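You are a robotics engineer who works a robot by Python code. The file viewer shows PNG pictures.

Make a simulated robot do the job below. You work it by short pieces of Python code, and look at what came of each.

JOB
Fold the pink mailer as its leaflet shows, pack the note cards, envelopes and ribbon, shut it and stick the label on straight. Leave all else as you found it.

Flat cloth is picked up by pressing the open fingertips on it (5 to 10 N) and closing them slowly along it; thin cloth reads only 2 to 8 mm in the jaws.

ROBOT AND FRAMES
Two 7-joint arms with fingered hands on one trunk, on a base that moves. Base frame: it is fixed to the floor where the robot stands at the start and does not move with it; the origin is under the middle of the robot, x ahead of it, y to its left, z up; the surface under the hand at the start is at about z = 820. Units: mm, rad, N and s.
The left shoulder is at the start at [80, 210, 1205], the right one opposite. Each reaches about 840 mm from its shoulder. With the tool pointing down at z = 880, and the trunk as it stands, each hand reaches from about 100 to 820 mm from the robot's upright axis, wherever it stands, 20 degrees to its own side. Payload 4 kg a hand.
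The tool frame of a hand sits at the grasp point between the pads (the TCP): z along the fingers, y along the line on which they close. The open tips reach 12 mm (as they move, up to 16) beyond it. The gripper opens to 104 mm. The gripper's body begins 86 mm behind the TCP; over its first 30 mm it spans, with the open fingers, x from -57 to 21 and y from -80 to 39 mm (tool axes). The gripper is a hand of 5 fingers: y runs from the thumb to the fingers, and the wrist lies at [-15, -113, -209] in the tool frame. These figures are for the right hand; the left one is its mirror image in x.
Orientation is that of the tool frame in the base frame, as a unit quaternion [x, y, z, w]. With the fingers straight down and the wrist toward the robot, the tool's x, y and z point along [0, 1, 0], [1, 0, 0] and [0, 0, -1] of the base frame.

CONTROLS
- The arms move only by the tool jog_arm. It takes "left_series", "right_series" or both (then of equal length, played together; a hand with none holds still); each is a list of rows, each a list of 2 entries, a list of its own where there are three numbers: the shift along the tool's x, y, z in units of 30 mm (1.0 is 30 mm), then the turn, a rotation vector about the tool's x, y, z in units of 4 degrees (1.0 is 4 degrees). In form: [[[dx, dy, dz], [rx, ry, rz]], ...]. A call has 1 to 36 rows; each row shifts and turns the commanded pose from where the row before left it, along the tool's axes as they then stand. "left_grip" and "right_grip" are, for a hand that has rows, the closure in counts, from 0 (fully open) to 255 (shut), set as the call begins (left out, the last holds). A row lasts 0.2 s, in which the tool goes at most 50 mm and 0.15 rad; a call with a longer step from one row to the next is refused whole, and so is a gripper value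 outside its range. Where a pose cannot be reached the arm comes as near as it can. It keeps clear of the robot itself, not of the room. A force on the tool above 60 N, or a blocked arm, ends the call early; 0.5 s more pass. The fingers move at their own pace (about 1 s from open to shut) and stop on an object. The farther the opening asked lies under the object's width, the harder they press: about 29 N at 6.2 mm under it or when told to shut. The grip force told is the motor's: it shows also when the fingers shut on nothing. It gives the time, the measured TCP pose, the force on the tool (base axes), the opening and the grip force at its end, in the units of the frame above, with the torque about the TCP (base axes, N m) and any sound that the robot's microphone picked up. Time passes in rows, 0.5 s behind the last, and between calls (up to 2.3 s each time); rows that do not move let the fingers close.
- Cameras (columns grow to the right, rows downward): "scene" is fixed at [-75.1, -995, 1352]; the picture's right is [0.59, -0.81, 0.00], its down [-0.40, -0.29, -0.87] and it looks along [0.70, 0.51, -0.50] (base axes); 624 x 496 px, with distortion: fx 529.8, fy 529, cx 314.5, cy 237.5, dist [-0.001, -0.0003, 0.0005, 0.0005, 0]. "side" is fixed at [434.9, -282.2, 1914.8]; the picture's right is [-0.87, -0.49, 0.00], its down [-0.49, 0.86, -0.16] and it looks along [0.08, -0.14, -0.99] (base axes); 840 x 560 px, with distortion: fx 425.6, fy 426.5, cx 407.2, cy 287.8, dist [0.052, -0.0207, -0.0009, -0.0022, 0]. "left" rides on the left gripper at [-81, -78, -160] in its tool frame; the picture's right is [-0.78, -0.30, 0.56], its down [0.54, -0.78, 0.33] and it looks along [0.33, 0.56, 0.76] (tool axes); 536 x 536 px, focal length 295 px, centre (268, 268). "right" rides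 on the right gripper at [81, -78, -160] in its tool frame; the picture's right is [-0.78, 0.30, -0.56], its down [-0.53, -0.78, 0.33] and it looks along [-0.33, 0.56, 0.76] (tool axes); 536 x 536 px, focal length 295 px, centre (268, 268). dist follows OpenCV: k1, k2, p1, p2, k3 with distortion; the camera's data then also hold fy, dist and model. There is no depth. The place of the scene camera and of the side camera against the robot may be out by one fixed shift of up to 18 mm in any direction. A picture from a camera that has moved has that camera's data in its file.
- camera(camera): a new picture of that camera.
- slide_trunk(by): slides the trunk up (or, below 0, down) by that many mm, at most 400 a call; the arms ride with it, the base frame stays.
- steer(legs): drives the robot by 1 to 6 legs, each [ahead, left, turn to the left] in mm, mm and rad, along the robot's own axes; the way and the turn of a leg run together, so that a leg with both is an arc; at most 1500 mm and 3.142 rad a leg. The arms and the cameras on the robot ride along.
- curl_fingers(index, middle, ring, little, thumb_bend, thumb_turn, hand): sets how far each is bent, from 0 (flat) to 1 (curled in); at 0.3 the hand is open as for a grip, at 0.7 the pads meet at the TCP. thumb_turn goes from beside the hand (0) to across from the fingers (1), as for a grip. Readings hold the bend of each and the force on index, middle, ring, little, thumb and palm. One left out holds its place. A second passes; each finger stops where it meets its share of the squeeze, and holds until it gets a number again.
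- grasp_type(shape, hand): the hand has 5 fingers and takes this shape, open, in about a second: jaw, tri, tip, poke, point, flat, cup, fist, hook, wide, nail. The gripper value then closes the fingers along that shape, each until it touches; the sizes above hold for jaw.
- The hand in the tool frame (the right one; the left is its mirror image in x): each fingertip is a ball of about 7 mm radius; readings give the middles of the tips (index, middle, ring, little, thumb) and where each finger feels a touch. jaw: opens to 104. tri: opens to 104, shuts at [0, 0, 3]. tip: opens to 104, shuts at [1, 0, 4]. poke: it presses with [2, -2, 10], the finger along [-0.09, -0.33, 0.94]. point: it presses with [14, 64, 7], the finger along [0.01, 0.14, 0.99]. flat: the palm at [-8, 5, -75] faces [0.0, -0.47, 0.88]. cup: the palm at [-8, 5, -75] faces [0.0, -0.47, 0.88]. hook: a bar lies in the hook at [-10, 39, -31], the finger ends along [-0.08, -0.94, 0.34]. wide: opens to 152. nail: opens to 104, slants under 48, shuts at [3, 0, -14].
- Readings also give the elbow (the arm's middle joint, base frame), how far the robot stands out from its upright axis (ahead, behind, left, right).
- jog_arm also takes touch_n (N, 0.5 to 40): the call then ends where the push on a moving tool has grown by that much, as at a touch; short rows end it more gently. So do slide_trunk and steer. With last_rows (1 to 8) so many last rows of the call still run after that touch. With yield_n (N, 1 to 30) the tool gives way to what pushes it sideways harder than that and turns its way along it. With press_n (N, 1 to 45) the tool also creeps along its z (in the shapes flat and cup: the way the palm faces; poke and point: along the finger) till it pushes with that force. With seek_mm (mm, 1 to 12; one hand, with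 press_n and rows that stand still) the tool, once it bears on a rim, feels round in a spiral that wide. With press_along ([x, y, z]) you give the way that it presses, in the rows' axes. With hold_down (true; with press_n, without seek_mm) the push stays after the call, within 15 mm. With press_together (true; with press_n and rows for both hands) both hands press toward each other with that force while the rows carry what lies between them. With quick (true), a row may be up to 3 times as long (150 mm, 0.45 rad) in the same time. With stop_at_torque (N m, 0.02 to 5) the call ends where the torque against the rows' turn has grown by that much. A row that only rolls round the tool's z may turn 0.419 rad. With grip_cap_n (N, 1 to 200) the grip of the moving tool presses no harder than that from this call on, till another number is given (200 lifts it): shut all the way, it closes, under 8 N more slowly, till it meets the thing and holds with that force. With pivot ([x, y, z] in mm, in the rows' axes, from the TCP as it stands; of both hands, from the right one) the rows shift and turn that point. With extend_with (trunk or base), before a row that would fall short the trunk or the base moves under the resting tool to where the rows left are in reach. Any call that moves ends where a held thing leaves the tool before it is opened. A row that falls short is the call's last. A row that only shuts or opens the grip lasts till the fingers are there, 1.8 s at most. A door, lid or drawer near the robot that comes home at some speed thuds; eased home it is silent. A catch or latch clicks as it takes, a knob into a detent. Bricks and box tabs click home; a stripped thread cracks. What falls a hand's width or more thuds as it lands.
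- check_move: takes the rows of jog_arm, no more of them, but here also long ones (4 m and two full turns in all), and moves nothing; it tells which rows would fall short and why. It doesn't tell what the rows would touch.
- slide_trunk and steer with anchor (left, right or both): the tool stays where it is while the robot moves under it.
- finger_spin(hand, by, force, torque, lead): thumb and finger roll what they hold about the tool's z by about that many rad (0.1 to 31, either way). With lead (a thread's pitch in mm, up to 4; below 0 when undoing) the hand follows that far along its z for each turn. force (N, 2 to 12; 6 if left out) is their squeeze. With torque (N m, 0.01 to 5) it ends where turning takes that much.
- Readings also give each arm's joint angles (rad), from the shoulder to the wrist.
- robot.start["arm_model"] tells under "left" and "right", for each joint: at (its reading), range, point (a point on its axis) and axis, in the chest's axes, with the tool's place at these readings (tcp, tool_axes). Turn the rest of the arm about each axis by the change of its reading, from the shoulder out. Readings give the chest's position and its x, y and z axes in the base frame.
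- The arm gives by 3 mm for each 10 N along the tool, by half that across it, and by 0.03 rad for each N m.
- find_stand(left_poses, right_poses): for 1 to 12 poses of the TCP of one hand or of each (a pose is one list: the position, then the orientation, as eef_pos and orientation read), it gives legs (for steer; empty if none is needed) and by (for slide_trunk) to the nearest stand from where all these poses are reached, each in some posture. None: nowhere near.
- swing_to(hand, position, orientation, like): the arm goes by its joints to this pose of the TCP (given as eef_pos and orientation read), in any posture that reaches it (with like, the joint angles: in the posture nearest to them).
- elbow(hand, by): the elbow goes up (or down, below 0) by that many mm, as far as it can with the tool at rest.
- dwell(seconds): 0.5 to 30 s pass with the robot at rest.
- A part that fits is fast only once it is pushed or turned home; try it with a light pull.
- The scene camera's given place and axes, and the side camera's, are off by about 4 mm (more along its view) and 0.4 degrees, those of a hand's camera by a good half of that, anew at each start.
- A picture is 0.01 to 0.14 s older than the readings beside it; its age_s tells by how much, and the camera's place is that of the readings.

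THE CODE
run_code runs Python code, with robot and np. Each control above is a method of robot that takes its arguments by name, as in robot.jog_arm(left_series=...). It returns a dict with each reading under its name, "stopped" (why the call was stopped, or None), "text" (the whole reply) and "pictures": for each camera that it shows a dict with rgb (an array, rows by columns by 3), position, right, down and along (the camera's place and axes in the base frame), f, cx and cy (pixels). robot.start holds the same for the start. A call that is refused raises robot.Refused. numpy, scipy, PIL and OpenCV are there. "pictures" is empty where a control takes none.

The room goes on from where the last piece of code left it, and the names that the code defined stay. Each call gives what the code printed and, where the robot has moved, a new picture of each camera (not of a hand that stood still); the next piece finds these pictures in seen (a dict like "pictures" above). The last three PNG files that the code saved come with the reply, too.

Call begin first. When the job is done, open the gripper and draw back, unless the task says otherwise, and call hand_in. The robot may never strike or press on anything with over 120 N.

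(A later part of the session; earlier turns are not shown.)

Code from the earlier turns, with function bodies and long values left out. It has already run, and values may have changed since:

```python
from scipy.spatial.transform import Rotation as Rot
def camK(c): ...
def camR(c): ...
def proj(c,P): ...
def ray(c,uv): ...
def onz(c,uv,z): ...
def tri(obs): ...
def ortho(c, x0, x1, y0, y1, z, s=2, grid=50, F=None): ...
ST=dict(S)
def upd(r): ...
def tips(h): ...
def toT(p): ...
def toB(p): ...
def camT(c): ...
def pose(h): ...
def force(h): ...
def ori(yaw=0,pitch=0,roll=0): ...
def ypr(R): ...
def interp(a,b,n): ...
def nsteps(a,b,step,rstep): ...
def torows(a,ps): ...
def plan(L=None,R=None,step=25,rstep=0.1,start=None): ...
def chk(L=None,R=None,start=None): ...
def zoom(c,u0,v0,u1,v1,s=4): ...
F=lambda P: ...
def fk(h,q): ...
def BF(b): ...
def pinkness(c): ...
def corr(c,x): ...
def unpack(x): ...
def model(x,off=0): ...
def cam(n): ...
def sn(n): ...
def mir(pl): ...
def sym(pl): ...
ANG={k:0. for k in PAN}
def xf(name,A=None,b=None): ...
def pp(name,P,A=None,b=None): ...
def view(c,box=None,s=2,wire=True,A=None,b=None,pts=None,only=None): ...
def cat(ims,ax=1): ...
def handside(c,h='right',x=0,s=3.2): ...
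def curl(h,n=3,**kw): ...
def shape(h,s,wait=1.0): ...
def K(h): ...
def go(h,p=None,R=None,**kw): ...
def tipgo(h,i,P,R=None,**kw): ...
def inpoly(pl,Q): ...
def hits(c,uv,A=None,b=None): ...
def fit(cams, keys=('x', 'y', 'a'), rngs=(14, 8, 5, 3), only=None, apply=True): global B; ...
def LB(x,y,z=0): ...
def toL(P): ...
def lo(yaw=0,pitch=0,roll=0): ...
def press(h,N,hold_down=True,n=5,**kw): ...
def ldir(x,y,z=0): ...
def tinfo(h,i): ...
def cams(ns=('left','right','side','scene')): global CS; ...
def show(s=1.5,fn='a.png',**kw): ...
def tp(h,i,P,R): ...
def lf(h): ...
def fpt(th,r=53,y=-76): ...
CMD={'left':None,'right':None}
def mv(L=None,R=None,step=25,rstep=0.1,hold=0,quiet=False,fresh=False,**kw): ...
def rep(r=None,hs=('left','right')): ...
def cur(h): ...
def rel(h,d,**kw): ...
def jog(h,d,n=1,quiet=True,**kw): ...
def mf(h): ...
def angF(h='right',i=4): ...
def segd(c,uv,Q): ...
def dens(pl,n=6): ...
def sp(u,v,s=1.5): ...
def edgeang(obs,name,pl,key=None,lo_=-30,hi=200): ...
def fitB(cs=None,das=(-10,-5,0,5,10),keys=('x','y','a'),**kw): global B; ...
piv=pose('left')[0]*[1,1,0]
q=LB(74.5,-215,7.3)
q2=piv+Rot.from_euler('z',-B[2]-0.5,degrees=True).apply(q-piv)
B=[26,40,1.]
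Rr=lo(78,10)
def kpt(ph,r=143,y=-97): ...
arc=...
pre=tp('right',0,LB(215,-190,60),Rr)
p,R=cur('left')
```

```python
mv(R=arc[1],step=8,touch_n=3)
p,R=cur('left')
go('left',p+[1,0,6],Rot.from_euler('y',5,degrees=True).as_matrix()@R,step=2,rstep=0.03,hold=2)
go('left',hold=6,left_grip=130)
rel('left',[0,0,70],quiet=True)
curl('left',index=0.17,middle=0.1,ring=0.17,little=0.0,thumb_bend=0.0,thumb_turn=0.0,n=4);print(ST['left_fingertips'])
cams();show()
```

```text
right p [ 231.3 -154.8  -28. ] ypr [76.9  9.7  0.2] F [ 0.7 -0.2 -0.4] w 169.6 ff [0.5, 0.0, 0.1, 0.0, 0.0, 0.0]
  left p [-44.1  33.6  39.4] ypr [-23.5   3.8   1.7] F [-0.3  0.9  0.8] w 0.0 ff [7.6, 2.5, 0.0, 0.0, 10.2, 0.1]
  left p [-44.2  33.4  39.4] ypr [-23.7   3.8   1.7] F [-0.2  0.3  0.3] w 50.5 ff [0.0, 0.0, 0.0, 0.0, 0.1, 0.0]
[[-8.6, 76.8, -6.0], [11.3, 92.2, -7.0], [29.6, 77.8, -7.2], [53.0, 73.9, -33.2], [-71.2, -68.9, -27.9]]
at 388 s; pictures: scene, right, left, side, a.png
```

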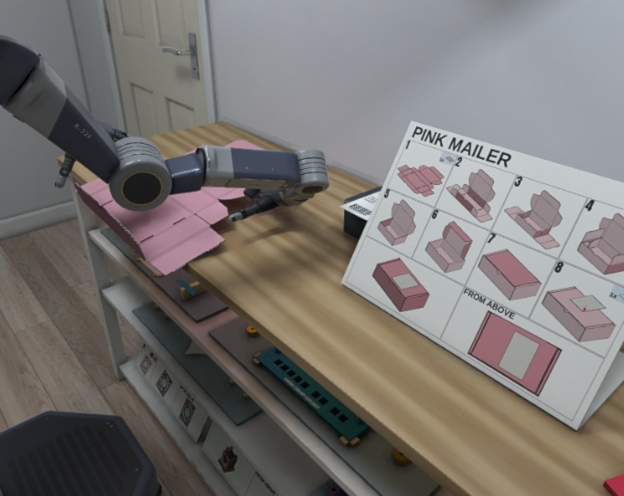

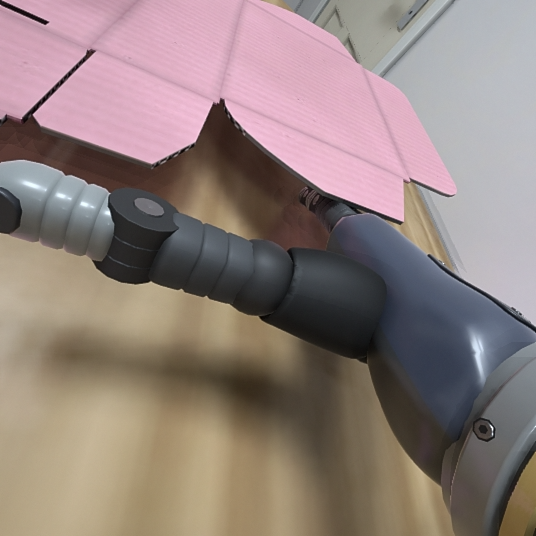

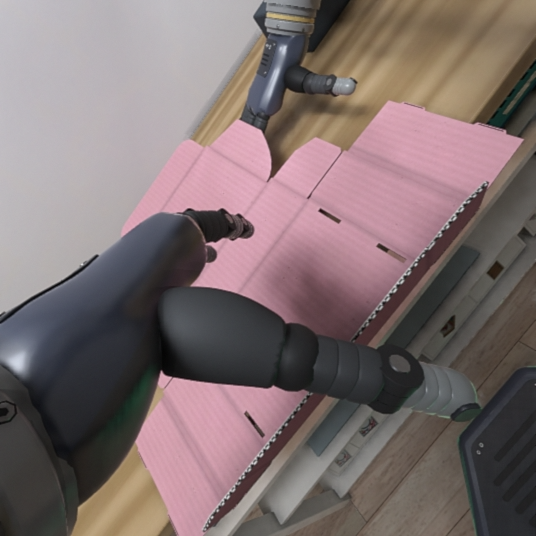

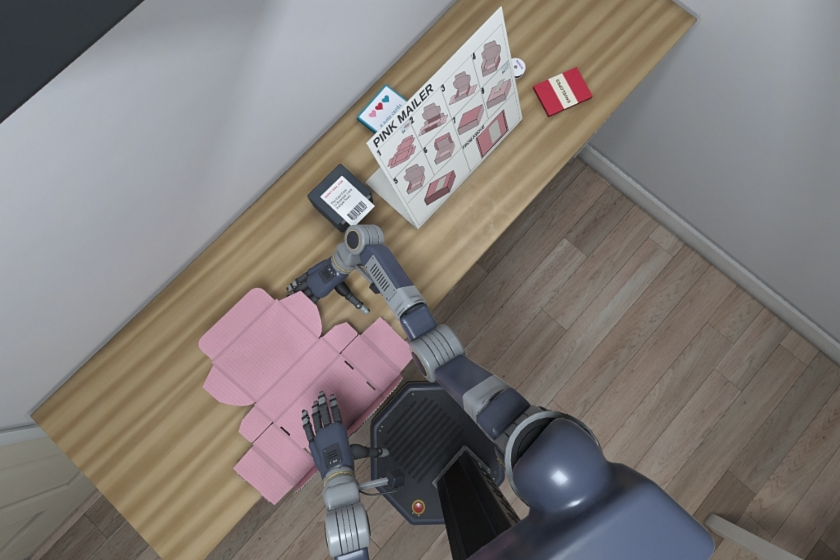

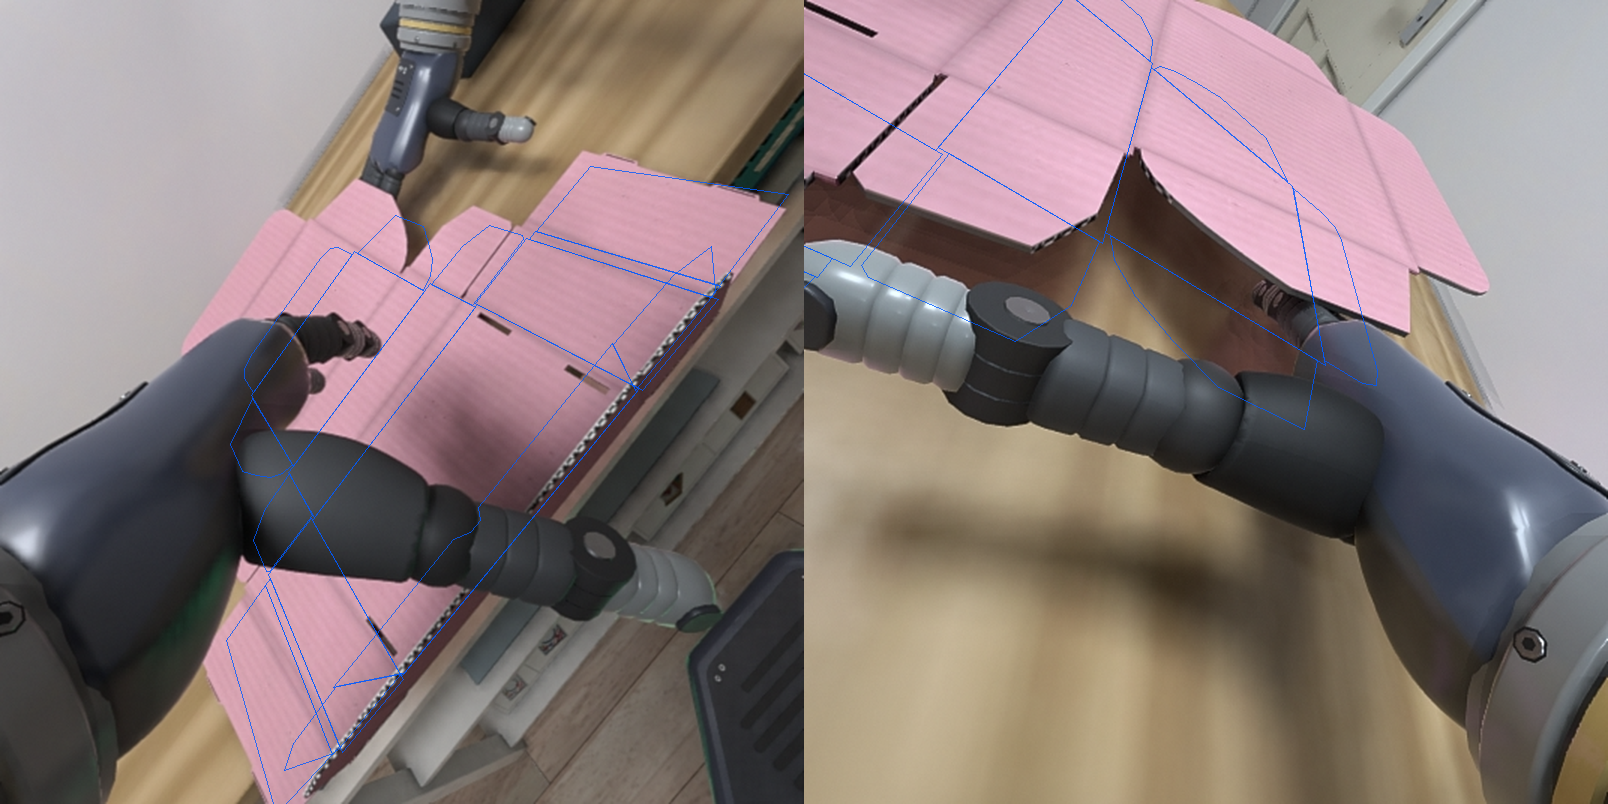

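```python
Rl=lo(-85,0)
mv(L=[(cur('left')[0]+[0,60,10],ori(-55,0)),tp('left',1,LB(18,70,100),Rl),tp('left',1,LB(18,70,30),Rl)],quiet=True)
jog('left',[0,0,-19],10)
jog('left',[0,0,-8],6,touch_n=5)
press('left',16,n=8);print(toL(tips('left')))
rep();tinfo('right',0)
ANG.update(K=10,WR=10);fitB(das=(-3,0,3),only=['base','SR','IR','SL','IL']);show()
```

```text
left p [ 26.5 200.8   3.4] ypr [-85.3   1.    0.5] F [-0.   0.1  4.2] w 162.3 ff [1.6, 0.9, 1.4, 0.1, 0.0, 0.0]
  STOPPED: stopped in row 6 (left hand): the force on the tool changed by as much as was asked; the c
  left p [ 28.2 202.5  -5.2] ypr [-85.5   2.3   0.9] F [-1.3  4.7 14.8] w 164.1 ff [5.5, 3.0, 5.3, 0.0, 0.1, 0.0]
[[  -0.05   83.63    7.58]
 [  19.7    71.42    7.64]
 [  37.32   87.78    8.33]
 [  59.8    95.41   34.69]
 [-112.13  201.63   80.88]]
  left p [ 28.2 202.5  -5.2] ypr [-85.5   2.3   0.9] F [-1.3  4.7 14.8] w 164.1 ff [5.5, 3.0, 5.3, 0.0, 0.1, 0.0]
  right p [ 231.2 -153.6  -27. ] ypr [77.   9.8  0.1] F [ 0.2 -0.7 -1.3] w 170.9 ff [1.3, 0.0, 0.0, 0.0, 0.2, 0.0]
   right tip [ 224.1 -103.9    8.4] touch [ 207.9 -144.3   50.2] F [ 0.2 -0.7 -1.3] ff [1.3, 0.0, 0.0, 0.0, 0.2, 0.0]
fit {'x': 21.8, 'y': 43.2, 'a': 0.4} med 0.96 {'base': 37, 'SR': 14, 'IR': 83, 'IL': 16, 'SL': 12}
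at 400 s; pictures: scene, right, left, side, a.png
```

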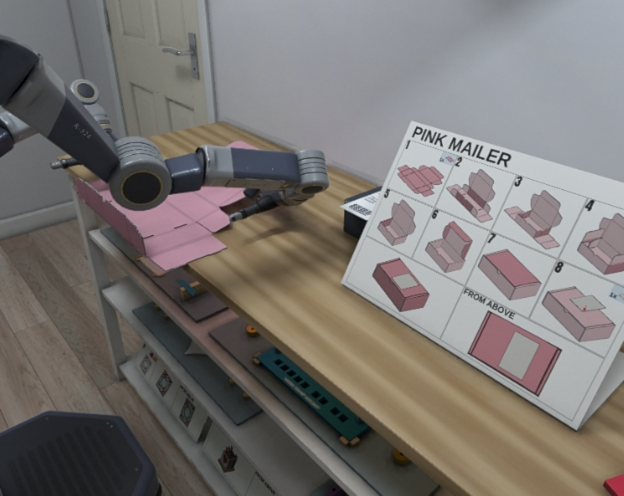

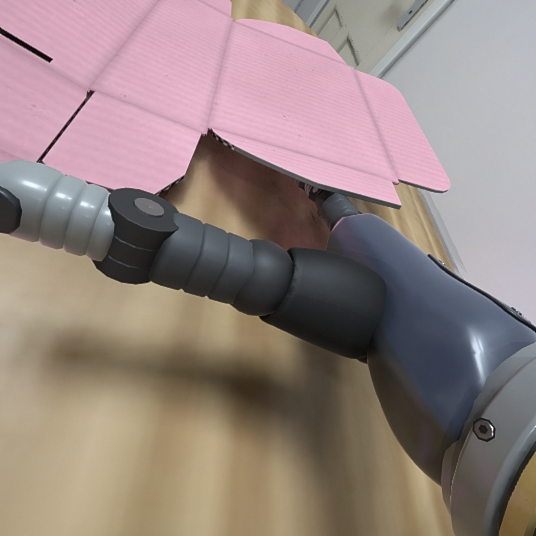

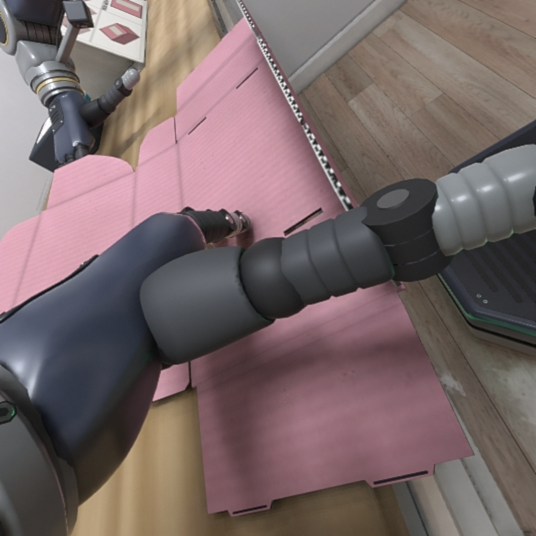

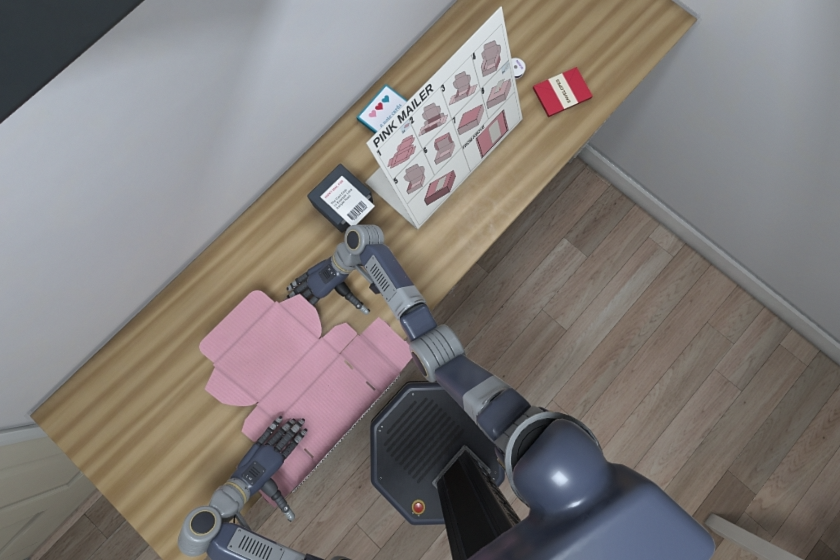

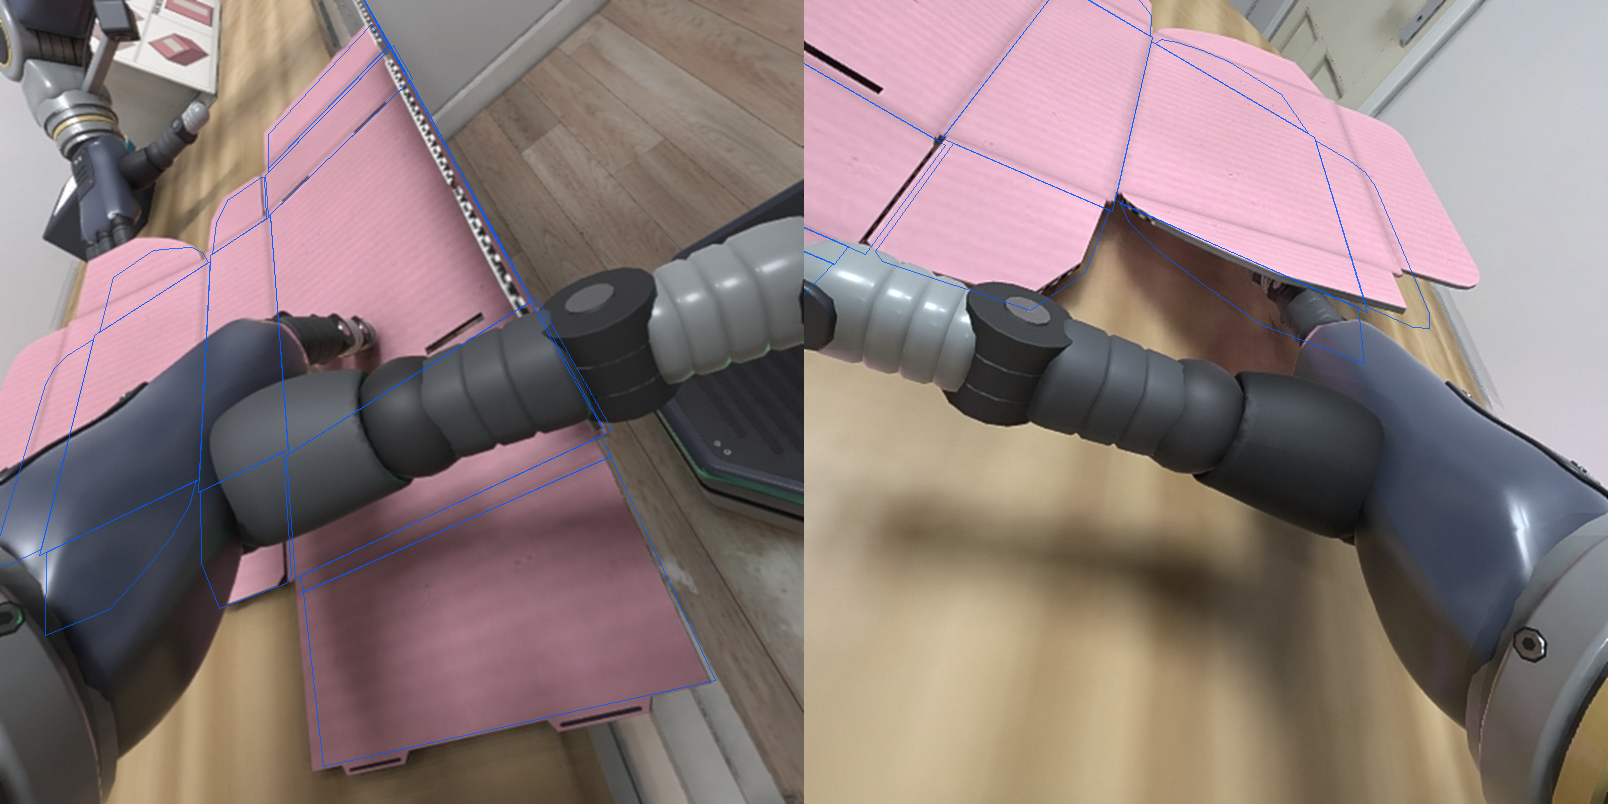

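```python
Rr=lo(82,10)
for a,r_ in [(15,145),(30,140),(45,135),(60,132),(72,130)]:
    mv(R=tp('right',0,kpt(a,r_),Rr),step=5,hold=2,quiet=True);print(a,mf('right'));tinfo('right',0)
ANG.update(K=68,lid=12,WR=10);fit(cams(),keys=('x','y','a','K','lid'),rngs=(25,14,8,5,3));show();rep()
```

```text
15 [ 0.4 -1.2 -1.9]
   right tip [204.9 -98.   24.9] touch [ 196.8 -148.4   75. ] F [ 0.3 -1.9 -0.9] ff [2.2, 0.0, 0.0, 0.1, 0.0, 0.0]
30 [ 1.1 -1.8 -1.4]
   right tip [199.3 -89.1  77.3] touch [ 190.  -130.6  104.6] F [ 1.4 -2.  -0.5] ff [1.9, 0.0, 0.0, 0.1, 0.1, 0.0]
45 [ 1.3 -0.5 -1.1]
   right tip [ 173.9 -107.    76.5] touch [ 165.7 -133.9  111.2] F [ 1.7 -1.5 -1.1] ff [2.3, 0.0, 0.0, 0.0, 0.1, 0.0]
60 [ 1.2 -0.6 -0.8]
   right tip [156.  -85.  130.5] touch [ 137.6 -144.6  159.4] F [ 0.6 -1.5 -1.3] ff [1.3, 0.0, 0.0, 0.0, 0.1, 0.0]
72 [ 1.4 -0.7 -0.3]
   right tip [ 126.4 -101.4  116.7] touch [ 106.1 -150.8  149.2] F [ 0.8 -0.6 -1.1] ff [1.4, 0.0, 0.0, 0.0, 0.0, 0.1]
fit {'x': 21.9, 'y': 35.0, 'a': -2.2, 'K': 64.6, 'lid': 11.5} med 1.11 {'base': 1, 'F': 3, 'FER': 7, 'KER': 2, 'SR': 8, 'IR': 40, 'lid': 2, 'FEL': 12, 'KEL': 31, 'IL': 22, 'WL': 1, 'WR': 4, 'SL': 4, 'T': 20}
  left p [ 27.9 201.  -12.3] ypr [-86.    2.7   0.5] F [-1.3  2.5 15.6] w 165.6 ff [13.8, 0.1, 3.0, 0.0, 0.0, 0.1]
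  right p [ 139.6 -147.4   74.6] ypr [82.2  9.6  0.3] F [ 0.8 -0.6 -1.1] w 173.4 ff [1.4, 0.0, 0.0, 0.0, 0.0, 0.1]
at 413 s; pictures: scene, right, left, side, a.png
```

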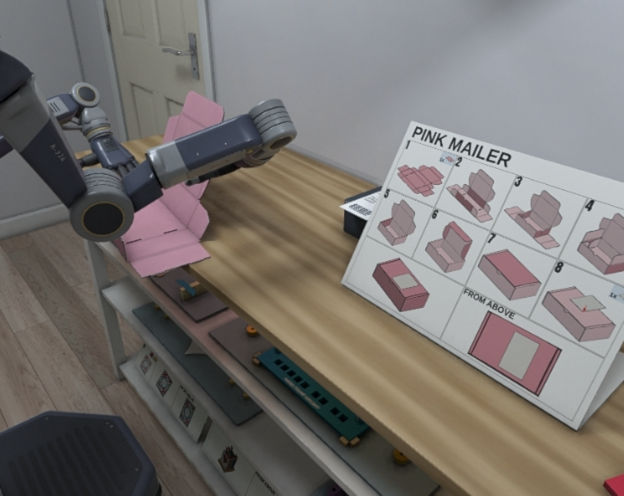

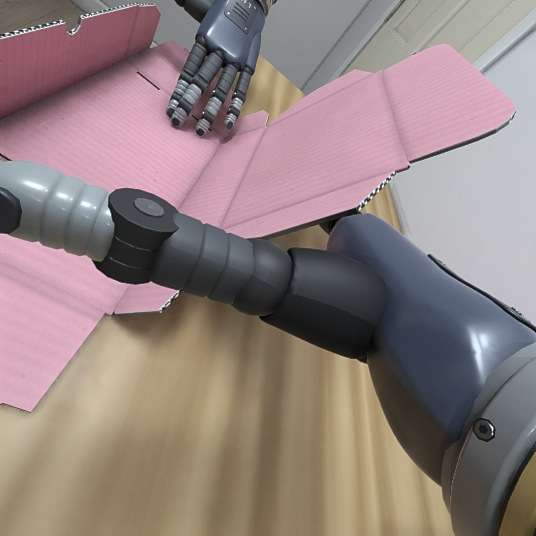

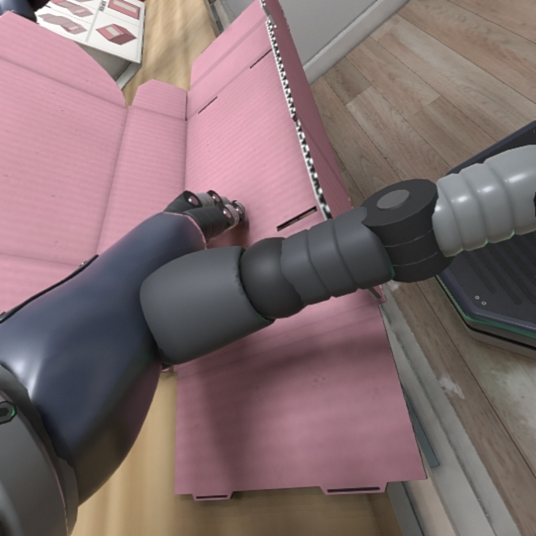

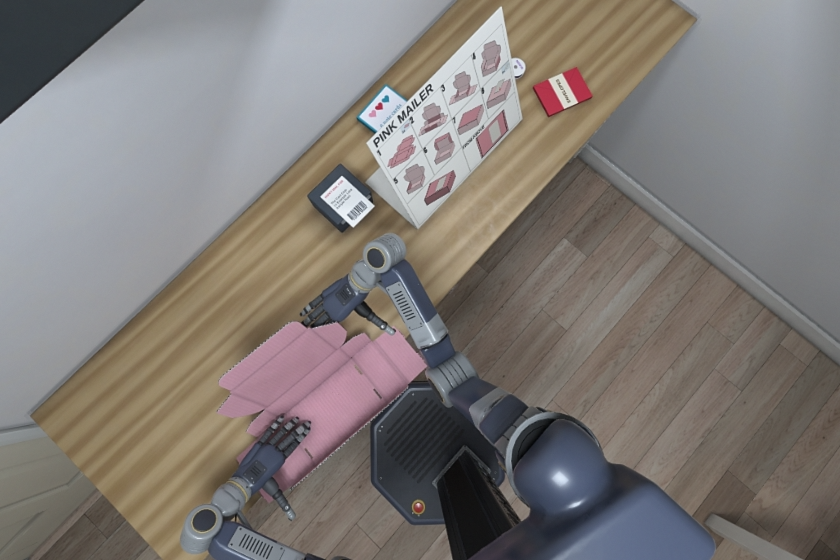

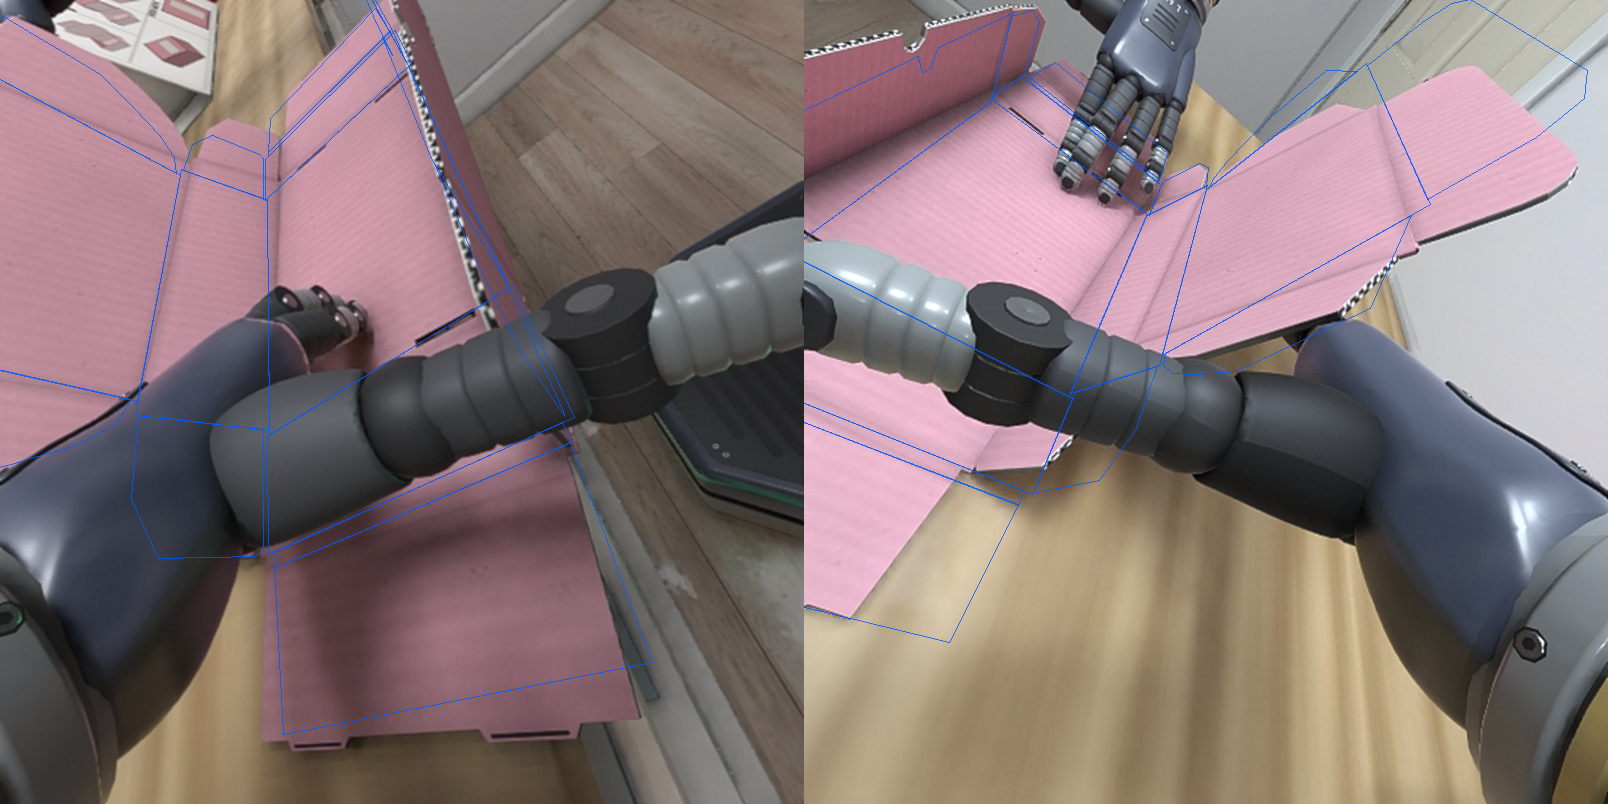

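```python
print(ST['left_fingertips'],ST['left_bend'],ST['right_fingertips'],ST['right_bend'])
B=[15,40,-7.];fitB(list(CS.values()),das=(-3,0,3),only=['SR','IR','SL','IL'])
ANG.update(K=60,lid=10);fit(list(CS.values()),keys=('K','lid'),only=['K','lid','T','WL','KEL','KER'],rngs=(25,14,8,5,3));show()
cat([view(CS['scene'],(60,70,320,300),3),view(CS['side'],(200,290,450,520),3)]).save('b.png')
```

```text
[[-9.4, 88.1, -16.5], [-1.7, 98.3, -16.8], [27.1, 88.2, -16.5], [53.4, 75.9, -36.0], [-106.6, -45.4, -88.6]] [0.06, 0.05, 0.09, 0.0, 0.03, 0.0] [[3.2, 96.3, -26.3], [-11.1, 105.5, -18.7], [-33.3, 98.3, -23.8], [-54.1, 75.7, -37.6], [107.1, -45.5, -90.3]] [0.0, 0.0, 0.0, 0.0, 0.0, 0.0]
fit {'x': 5.7, 'y': 38.0, 'a': -6.5} med 0.66 {'IR': 66, 'SR': 7, 'IL': 21, 'SL': 12}
fit {'K': 58.1, 'lid': 7.4} med 0.66 {'K': 1, 'KER': 15, 'lid': 3, 'T': 126, 'WL': 81, 'KEL': 31}
at 413 s; pictures: a.png, b.png
```

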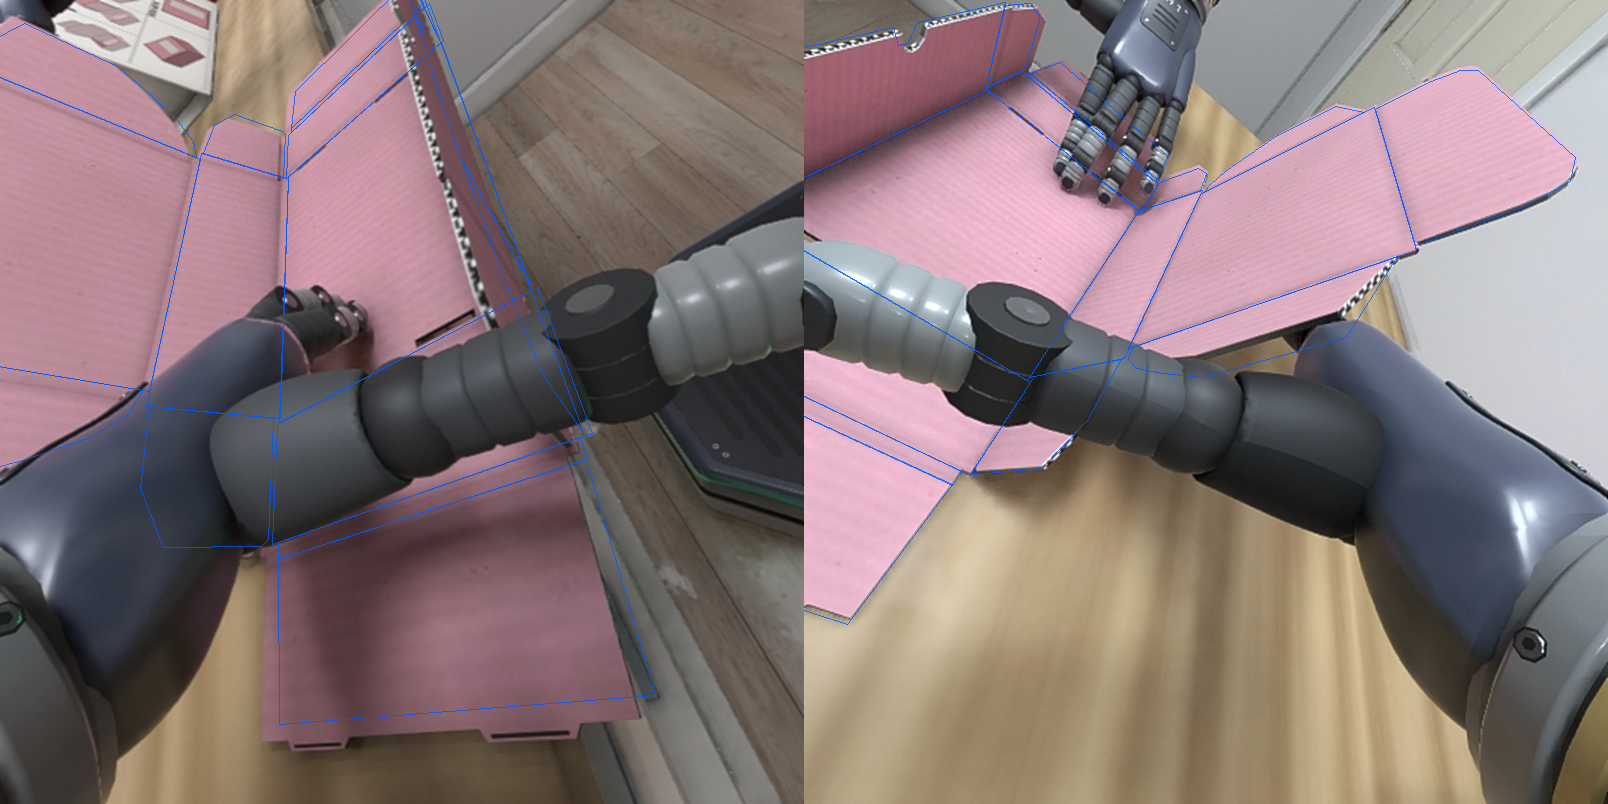

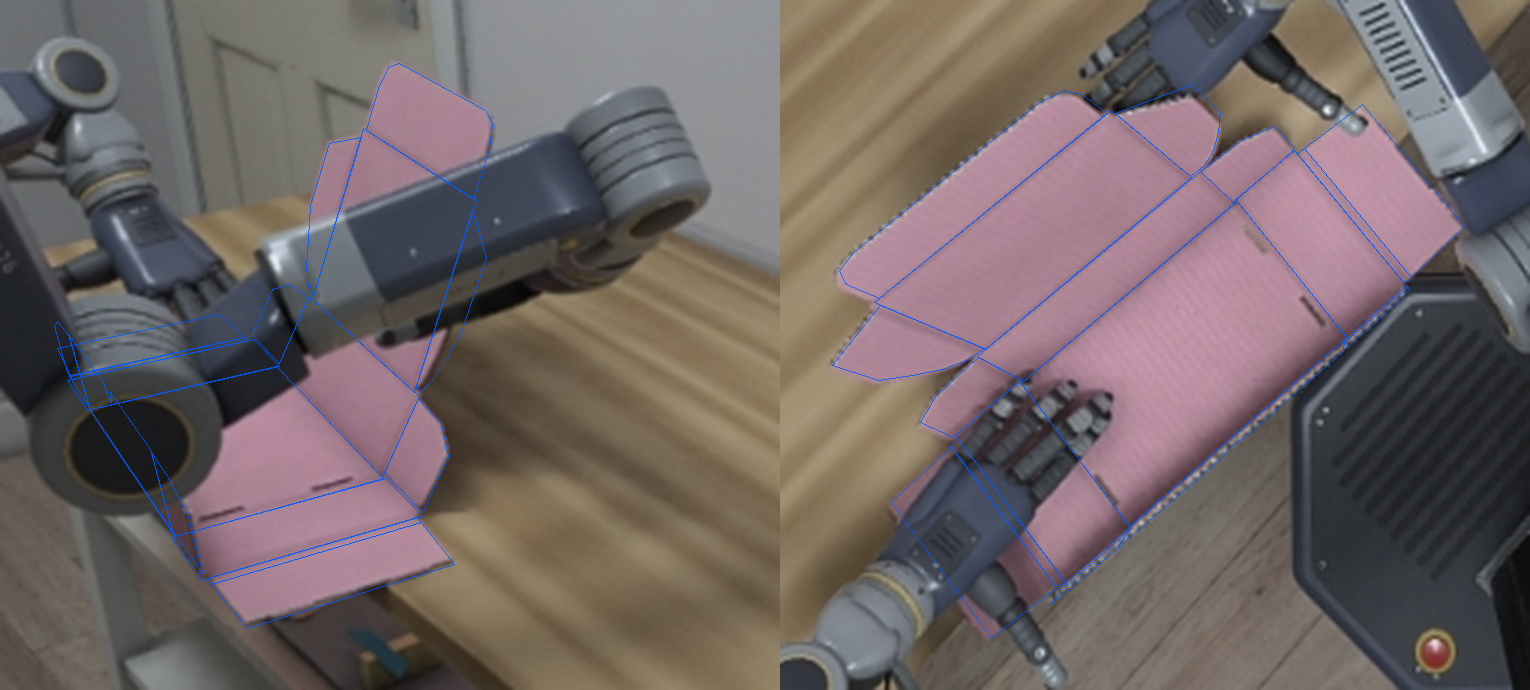

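```python
IDX=np.array([11.5,96,-24.])
def tq(off,P,R): return (np.array(P,float)-R@np.array(off,float),R)
Rr=lo(85,10)
mv(R=[tq(IDX,kpt(a,135),Rr) for a in (50,35,25)],step=5,hold=2);tinfo('right',0)
mv(R=[(cur('right')[0]+ldir(0,-85,0),None),(cur('right')[0]+ldir(-60,-85,60),ori(45,10))],step=12,quiet=True)
CMD['left']=None;rel('left',[0,0,40],step=6,quiet=True);rel('left',[0,30,60],quiet=True)
ANG.update(K=33,lid=0,WR=0)
fitB(das=(-3,0,3),only=['SR','IR','SL','IL']);fit(list(CS.values()),keys=('K','lid'),only=['K','lid','T','WL','KEL','KER'],rngs=(25,14,8,5,3));show()
upd(robot.grasp_type(shape='jaw',hand='left'));shape('right','jaw',2)
```

```text
right p [ 185.4 -171.3   11.3] ypr [78.4 10.2  0.2] F [-0.3 -0.4 -0.8] w 168.0 ff [0.1, 0.1, 0.0, 0.1, 0.0, 0.1]
   right tip [197.8 -97.   53.2] touch [ 189.5 -148.3   86.3] F [-0.3 -0.4 -0.8] ff [0.1, 0.1, 0.0, 0.1, 0.0, 0.1]
fit {'x': 5.4, 'y': 37.9, 'a': -6.6} med 0.77 {'IR': 83, 'IL': 4, 'SR': 11, 'SL': 8}
fit {'K': 34.0, 'lid': -1.5} med 0.71 {'T': 116, 'KER': 21, 'K': 1, 'lid': 3, 'WL': 46, 'KEL': 16}
at 429 s; pictures: scene, right, left, side, a.png
```

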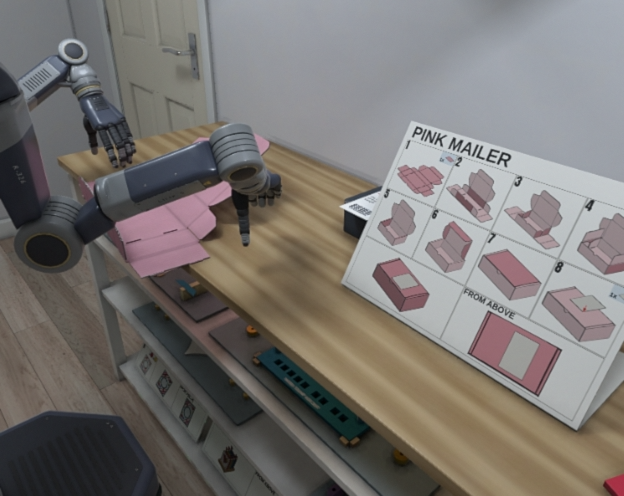

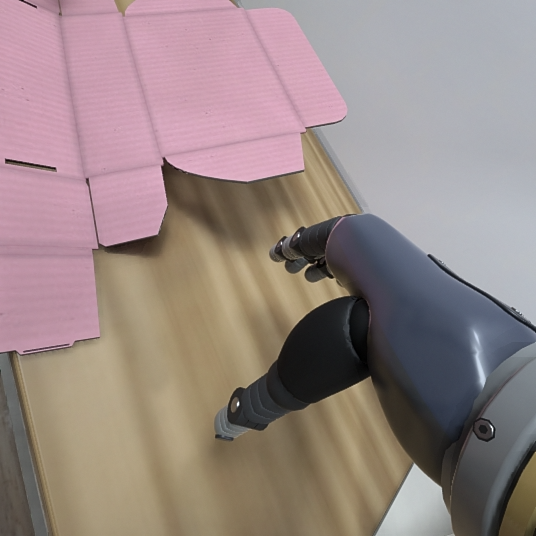

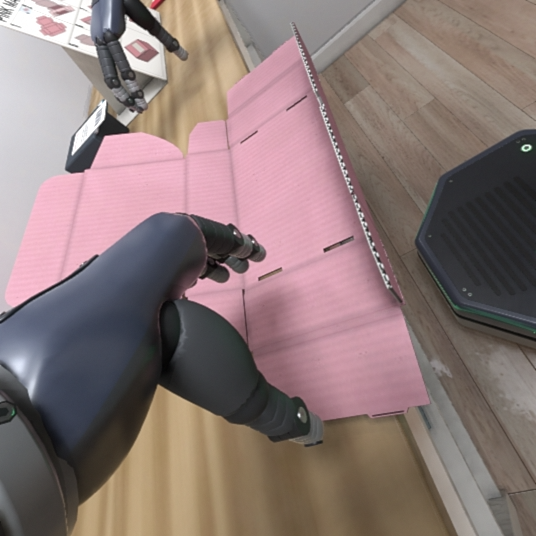

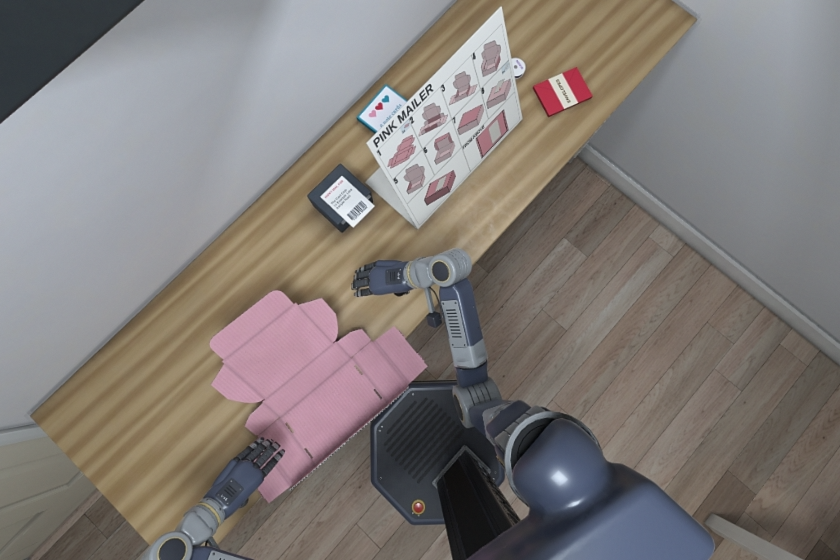

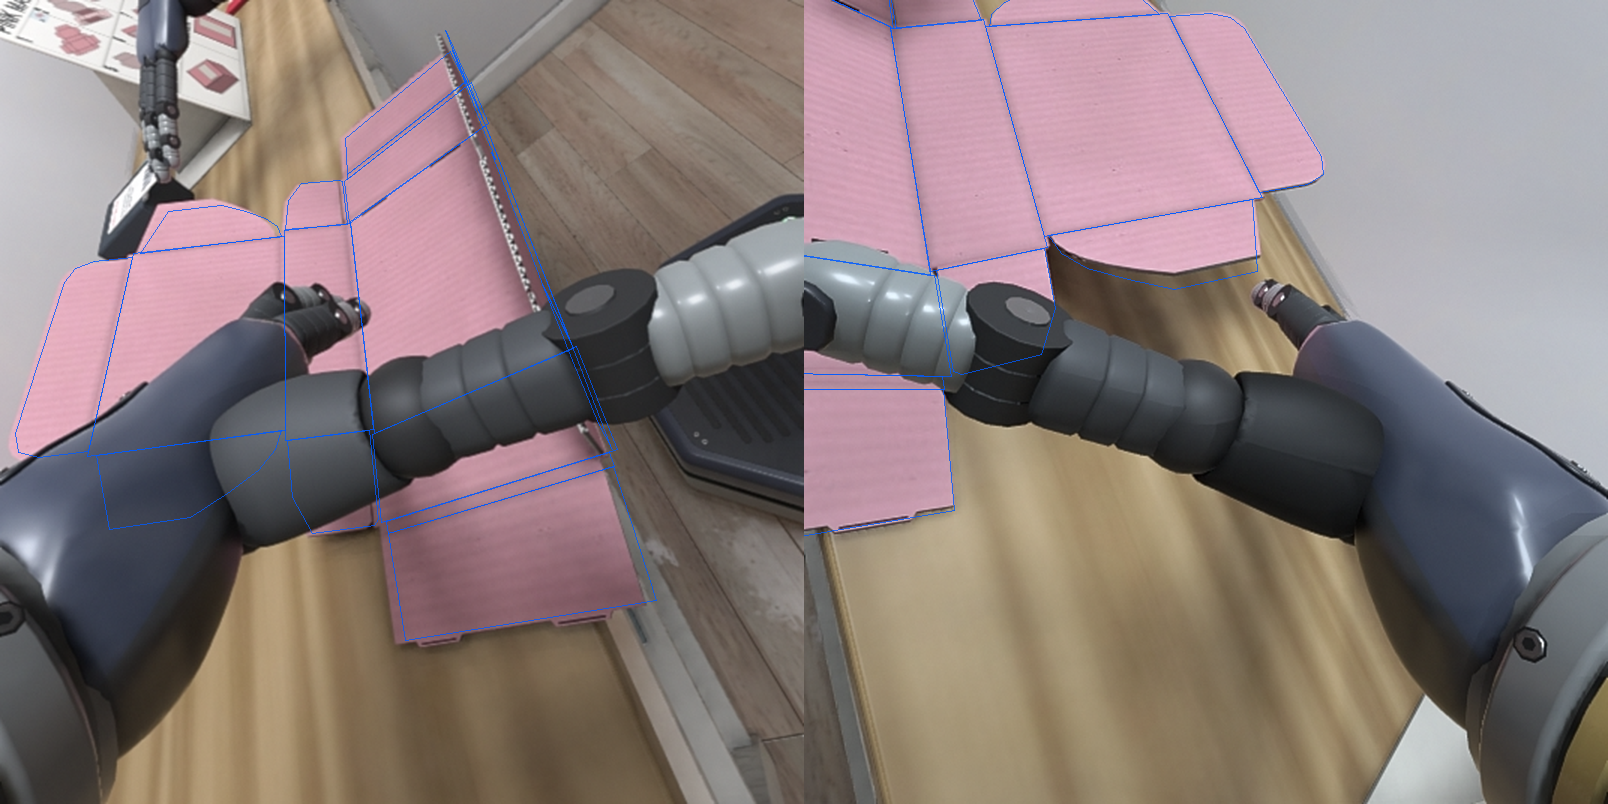

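```python
THB=np.array([0,-59.5,1.5])
ANG['F']=90;ANG['WR']=7
Rl=ori(-28,20);Rr=ori(24,20)
def push_front(tb,yy=98,z=14,Rl=Rl,Rr=Rr):
    global B
    mv(L=tq(THB,LB(-100,yy,100),Rl),R=tq(THB,LB(-100,-yy,100),Rr),quiet=True)
    mv(L=tq(THB,LB(-100,yy,z),Rl),R=tq(THB,LB(-100,-yy,z),Rr),step=12,touch_n=4)
    Lw=[];Rw=[]
    for k in np.linspace(0,1,5):
        b=np.array(B)*(1-k)+np.array(tb)*k
        Lw.append(tq(THB,BF(b)([-81,yy,z]),Rl));Rw.append(tq(THB,BF(b)([-81,-yy,z]),Rr))
    mv(L=Lw,R=Rw,step=5,touch_n=6);B=np.array(tb,float)
    mv(L=[(cur('left')[0]+ldir(-10,0,0),None),(cur('left')[0]+ldir(-15,0,80),None)],R=[(cur('right')[0]+ldir(-10,0,0),None),(cur('right')[0]+ldir(-15,0,80),None)],quiet=True,hold=2)
print(toL(tips('left')),toL(tips('right')))
mv(L=(cur('left')[0]+[0,0,40],None),R=(cur('right')[0]+[0,0,70],None),quiet=True)
push_front([95,40,0])
fitB(das=(-3,0,3),keys=('x','y','a','K'));show()
```

```text
[[  6.06 130.83  76.77]
 [ 23.25 132.58  75.94]
 [ 39.96 134.56  80.72]
 [ 54.27 141.18 100.17]
 [-10.2  248.61  78.6 ]] [[ 174.08 -224.41   78.11]
 [ 187.11 -232.76   78.55]
 [ 201.12 -244.71   81.13]
 [ 209.2  -257.93   99.24]
 [ 107.07 -318.97   58.36]]
  (cmd reset left [ 0.8  5.9 10.6] )
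  left p [-32.6 121.5  37.2] ypr [-28.   19.7   0.4] F [-0.6  0.1 -0.1] w 95.3 ff [0.0, 0.1, 0.0, 0.0, 0.0, 0.0]
  right p [-55.6 -23.   37.7] ypr [24.1 19.7 -0.1] F [-0.3  0.5  0.2] w 101.7 ff [0.0, 0.0, 0.1, 0.0, 0.0, 0.0]
  left p [ 63.5 113.9  36.4] ypr [-27.9  20.1   0.3] F [-0.4  1.  -0.7] w 95.3 ff [0.0, 0.0, 0.1, 0.0, 0.0, 0.0]
  right p [ 65.2 -34.4  35.4] ypr [24.1 19.6 -0.2] F [ 0.  -0.2  0.1] w 101.7 ff [0.0, 0.0, 0.0, 0.1, 0.1, 0.1]
fit {'x': 95.0, 'y': 36.0, 'a': 0.9, 'K': 31.0} med 0.51 {'lid': 7, 'T': 141, 'IL': 111, 'KER': 39, 'SR': 2, 'IR': 133, 'WR': 41, 'KEL': 52, 'SL': 4, 'WL': 80, 'base': 18, 'F': 3, 'FEL': 11, 'BL': 1}
at 451 s; pictures: scene, right, left, side, a.png
```

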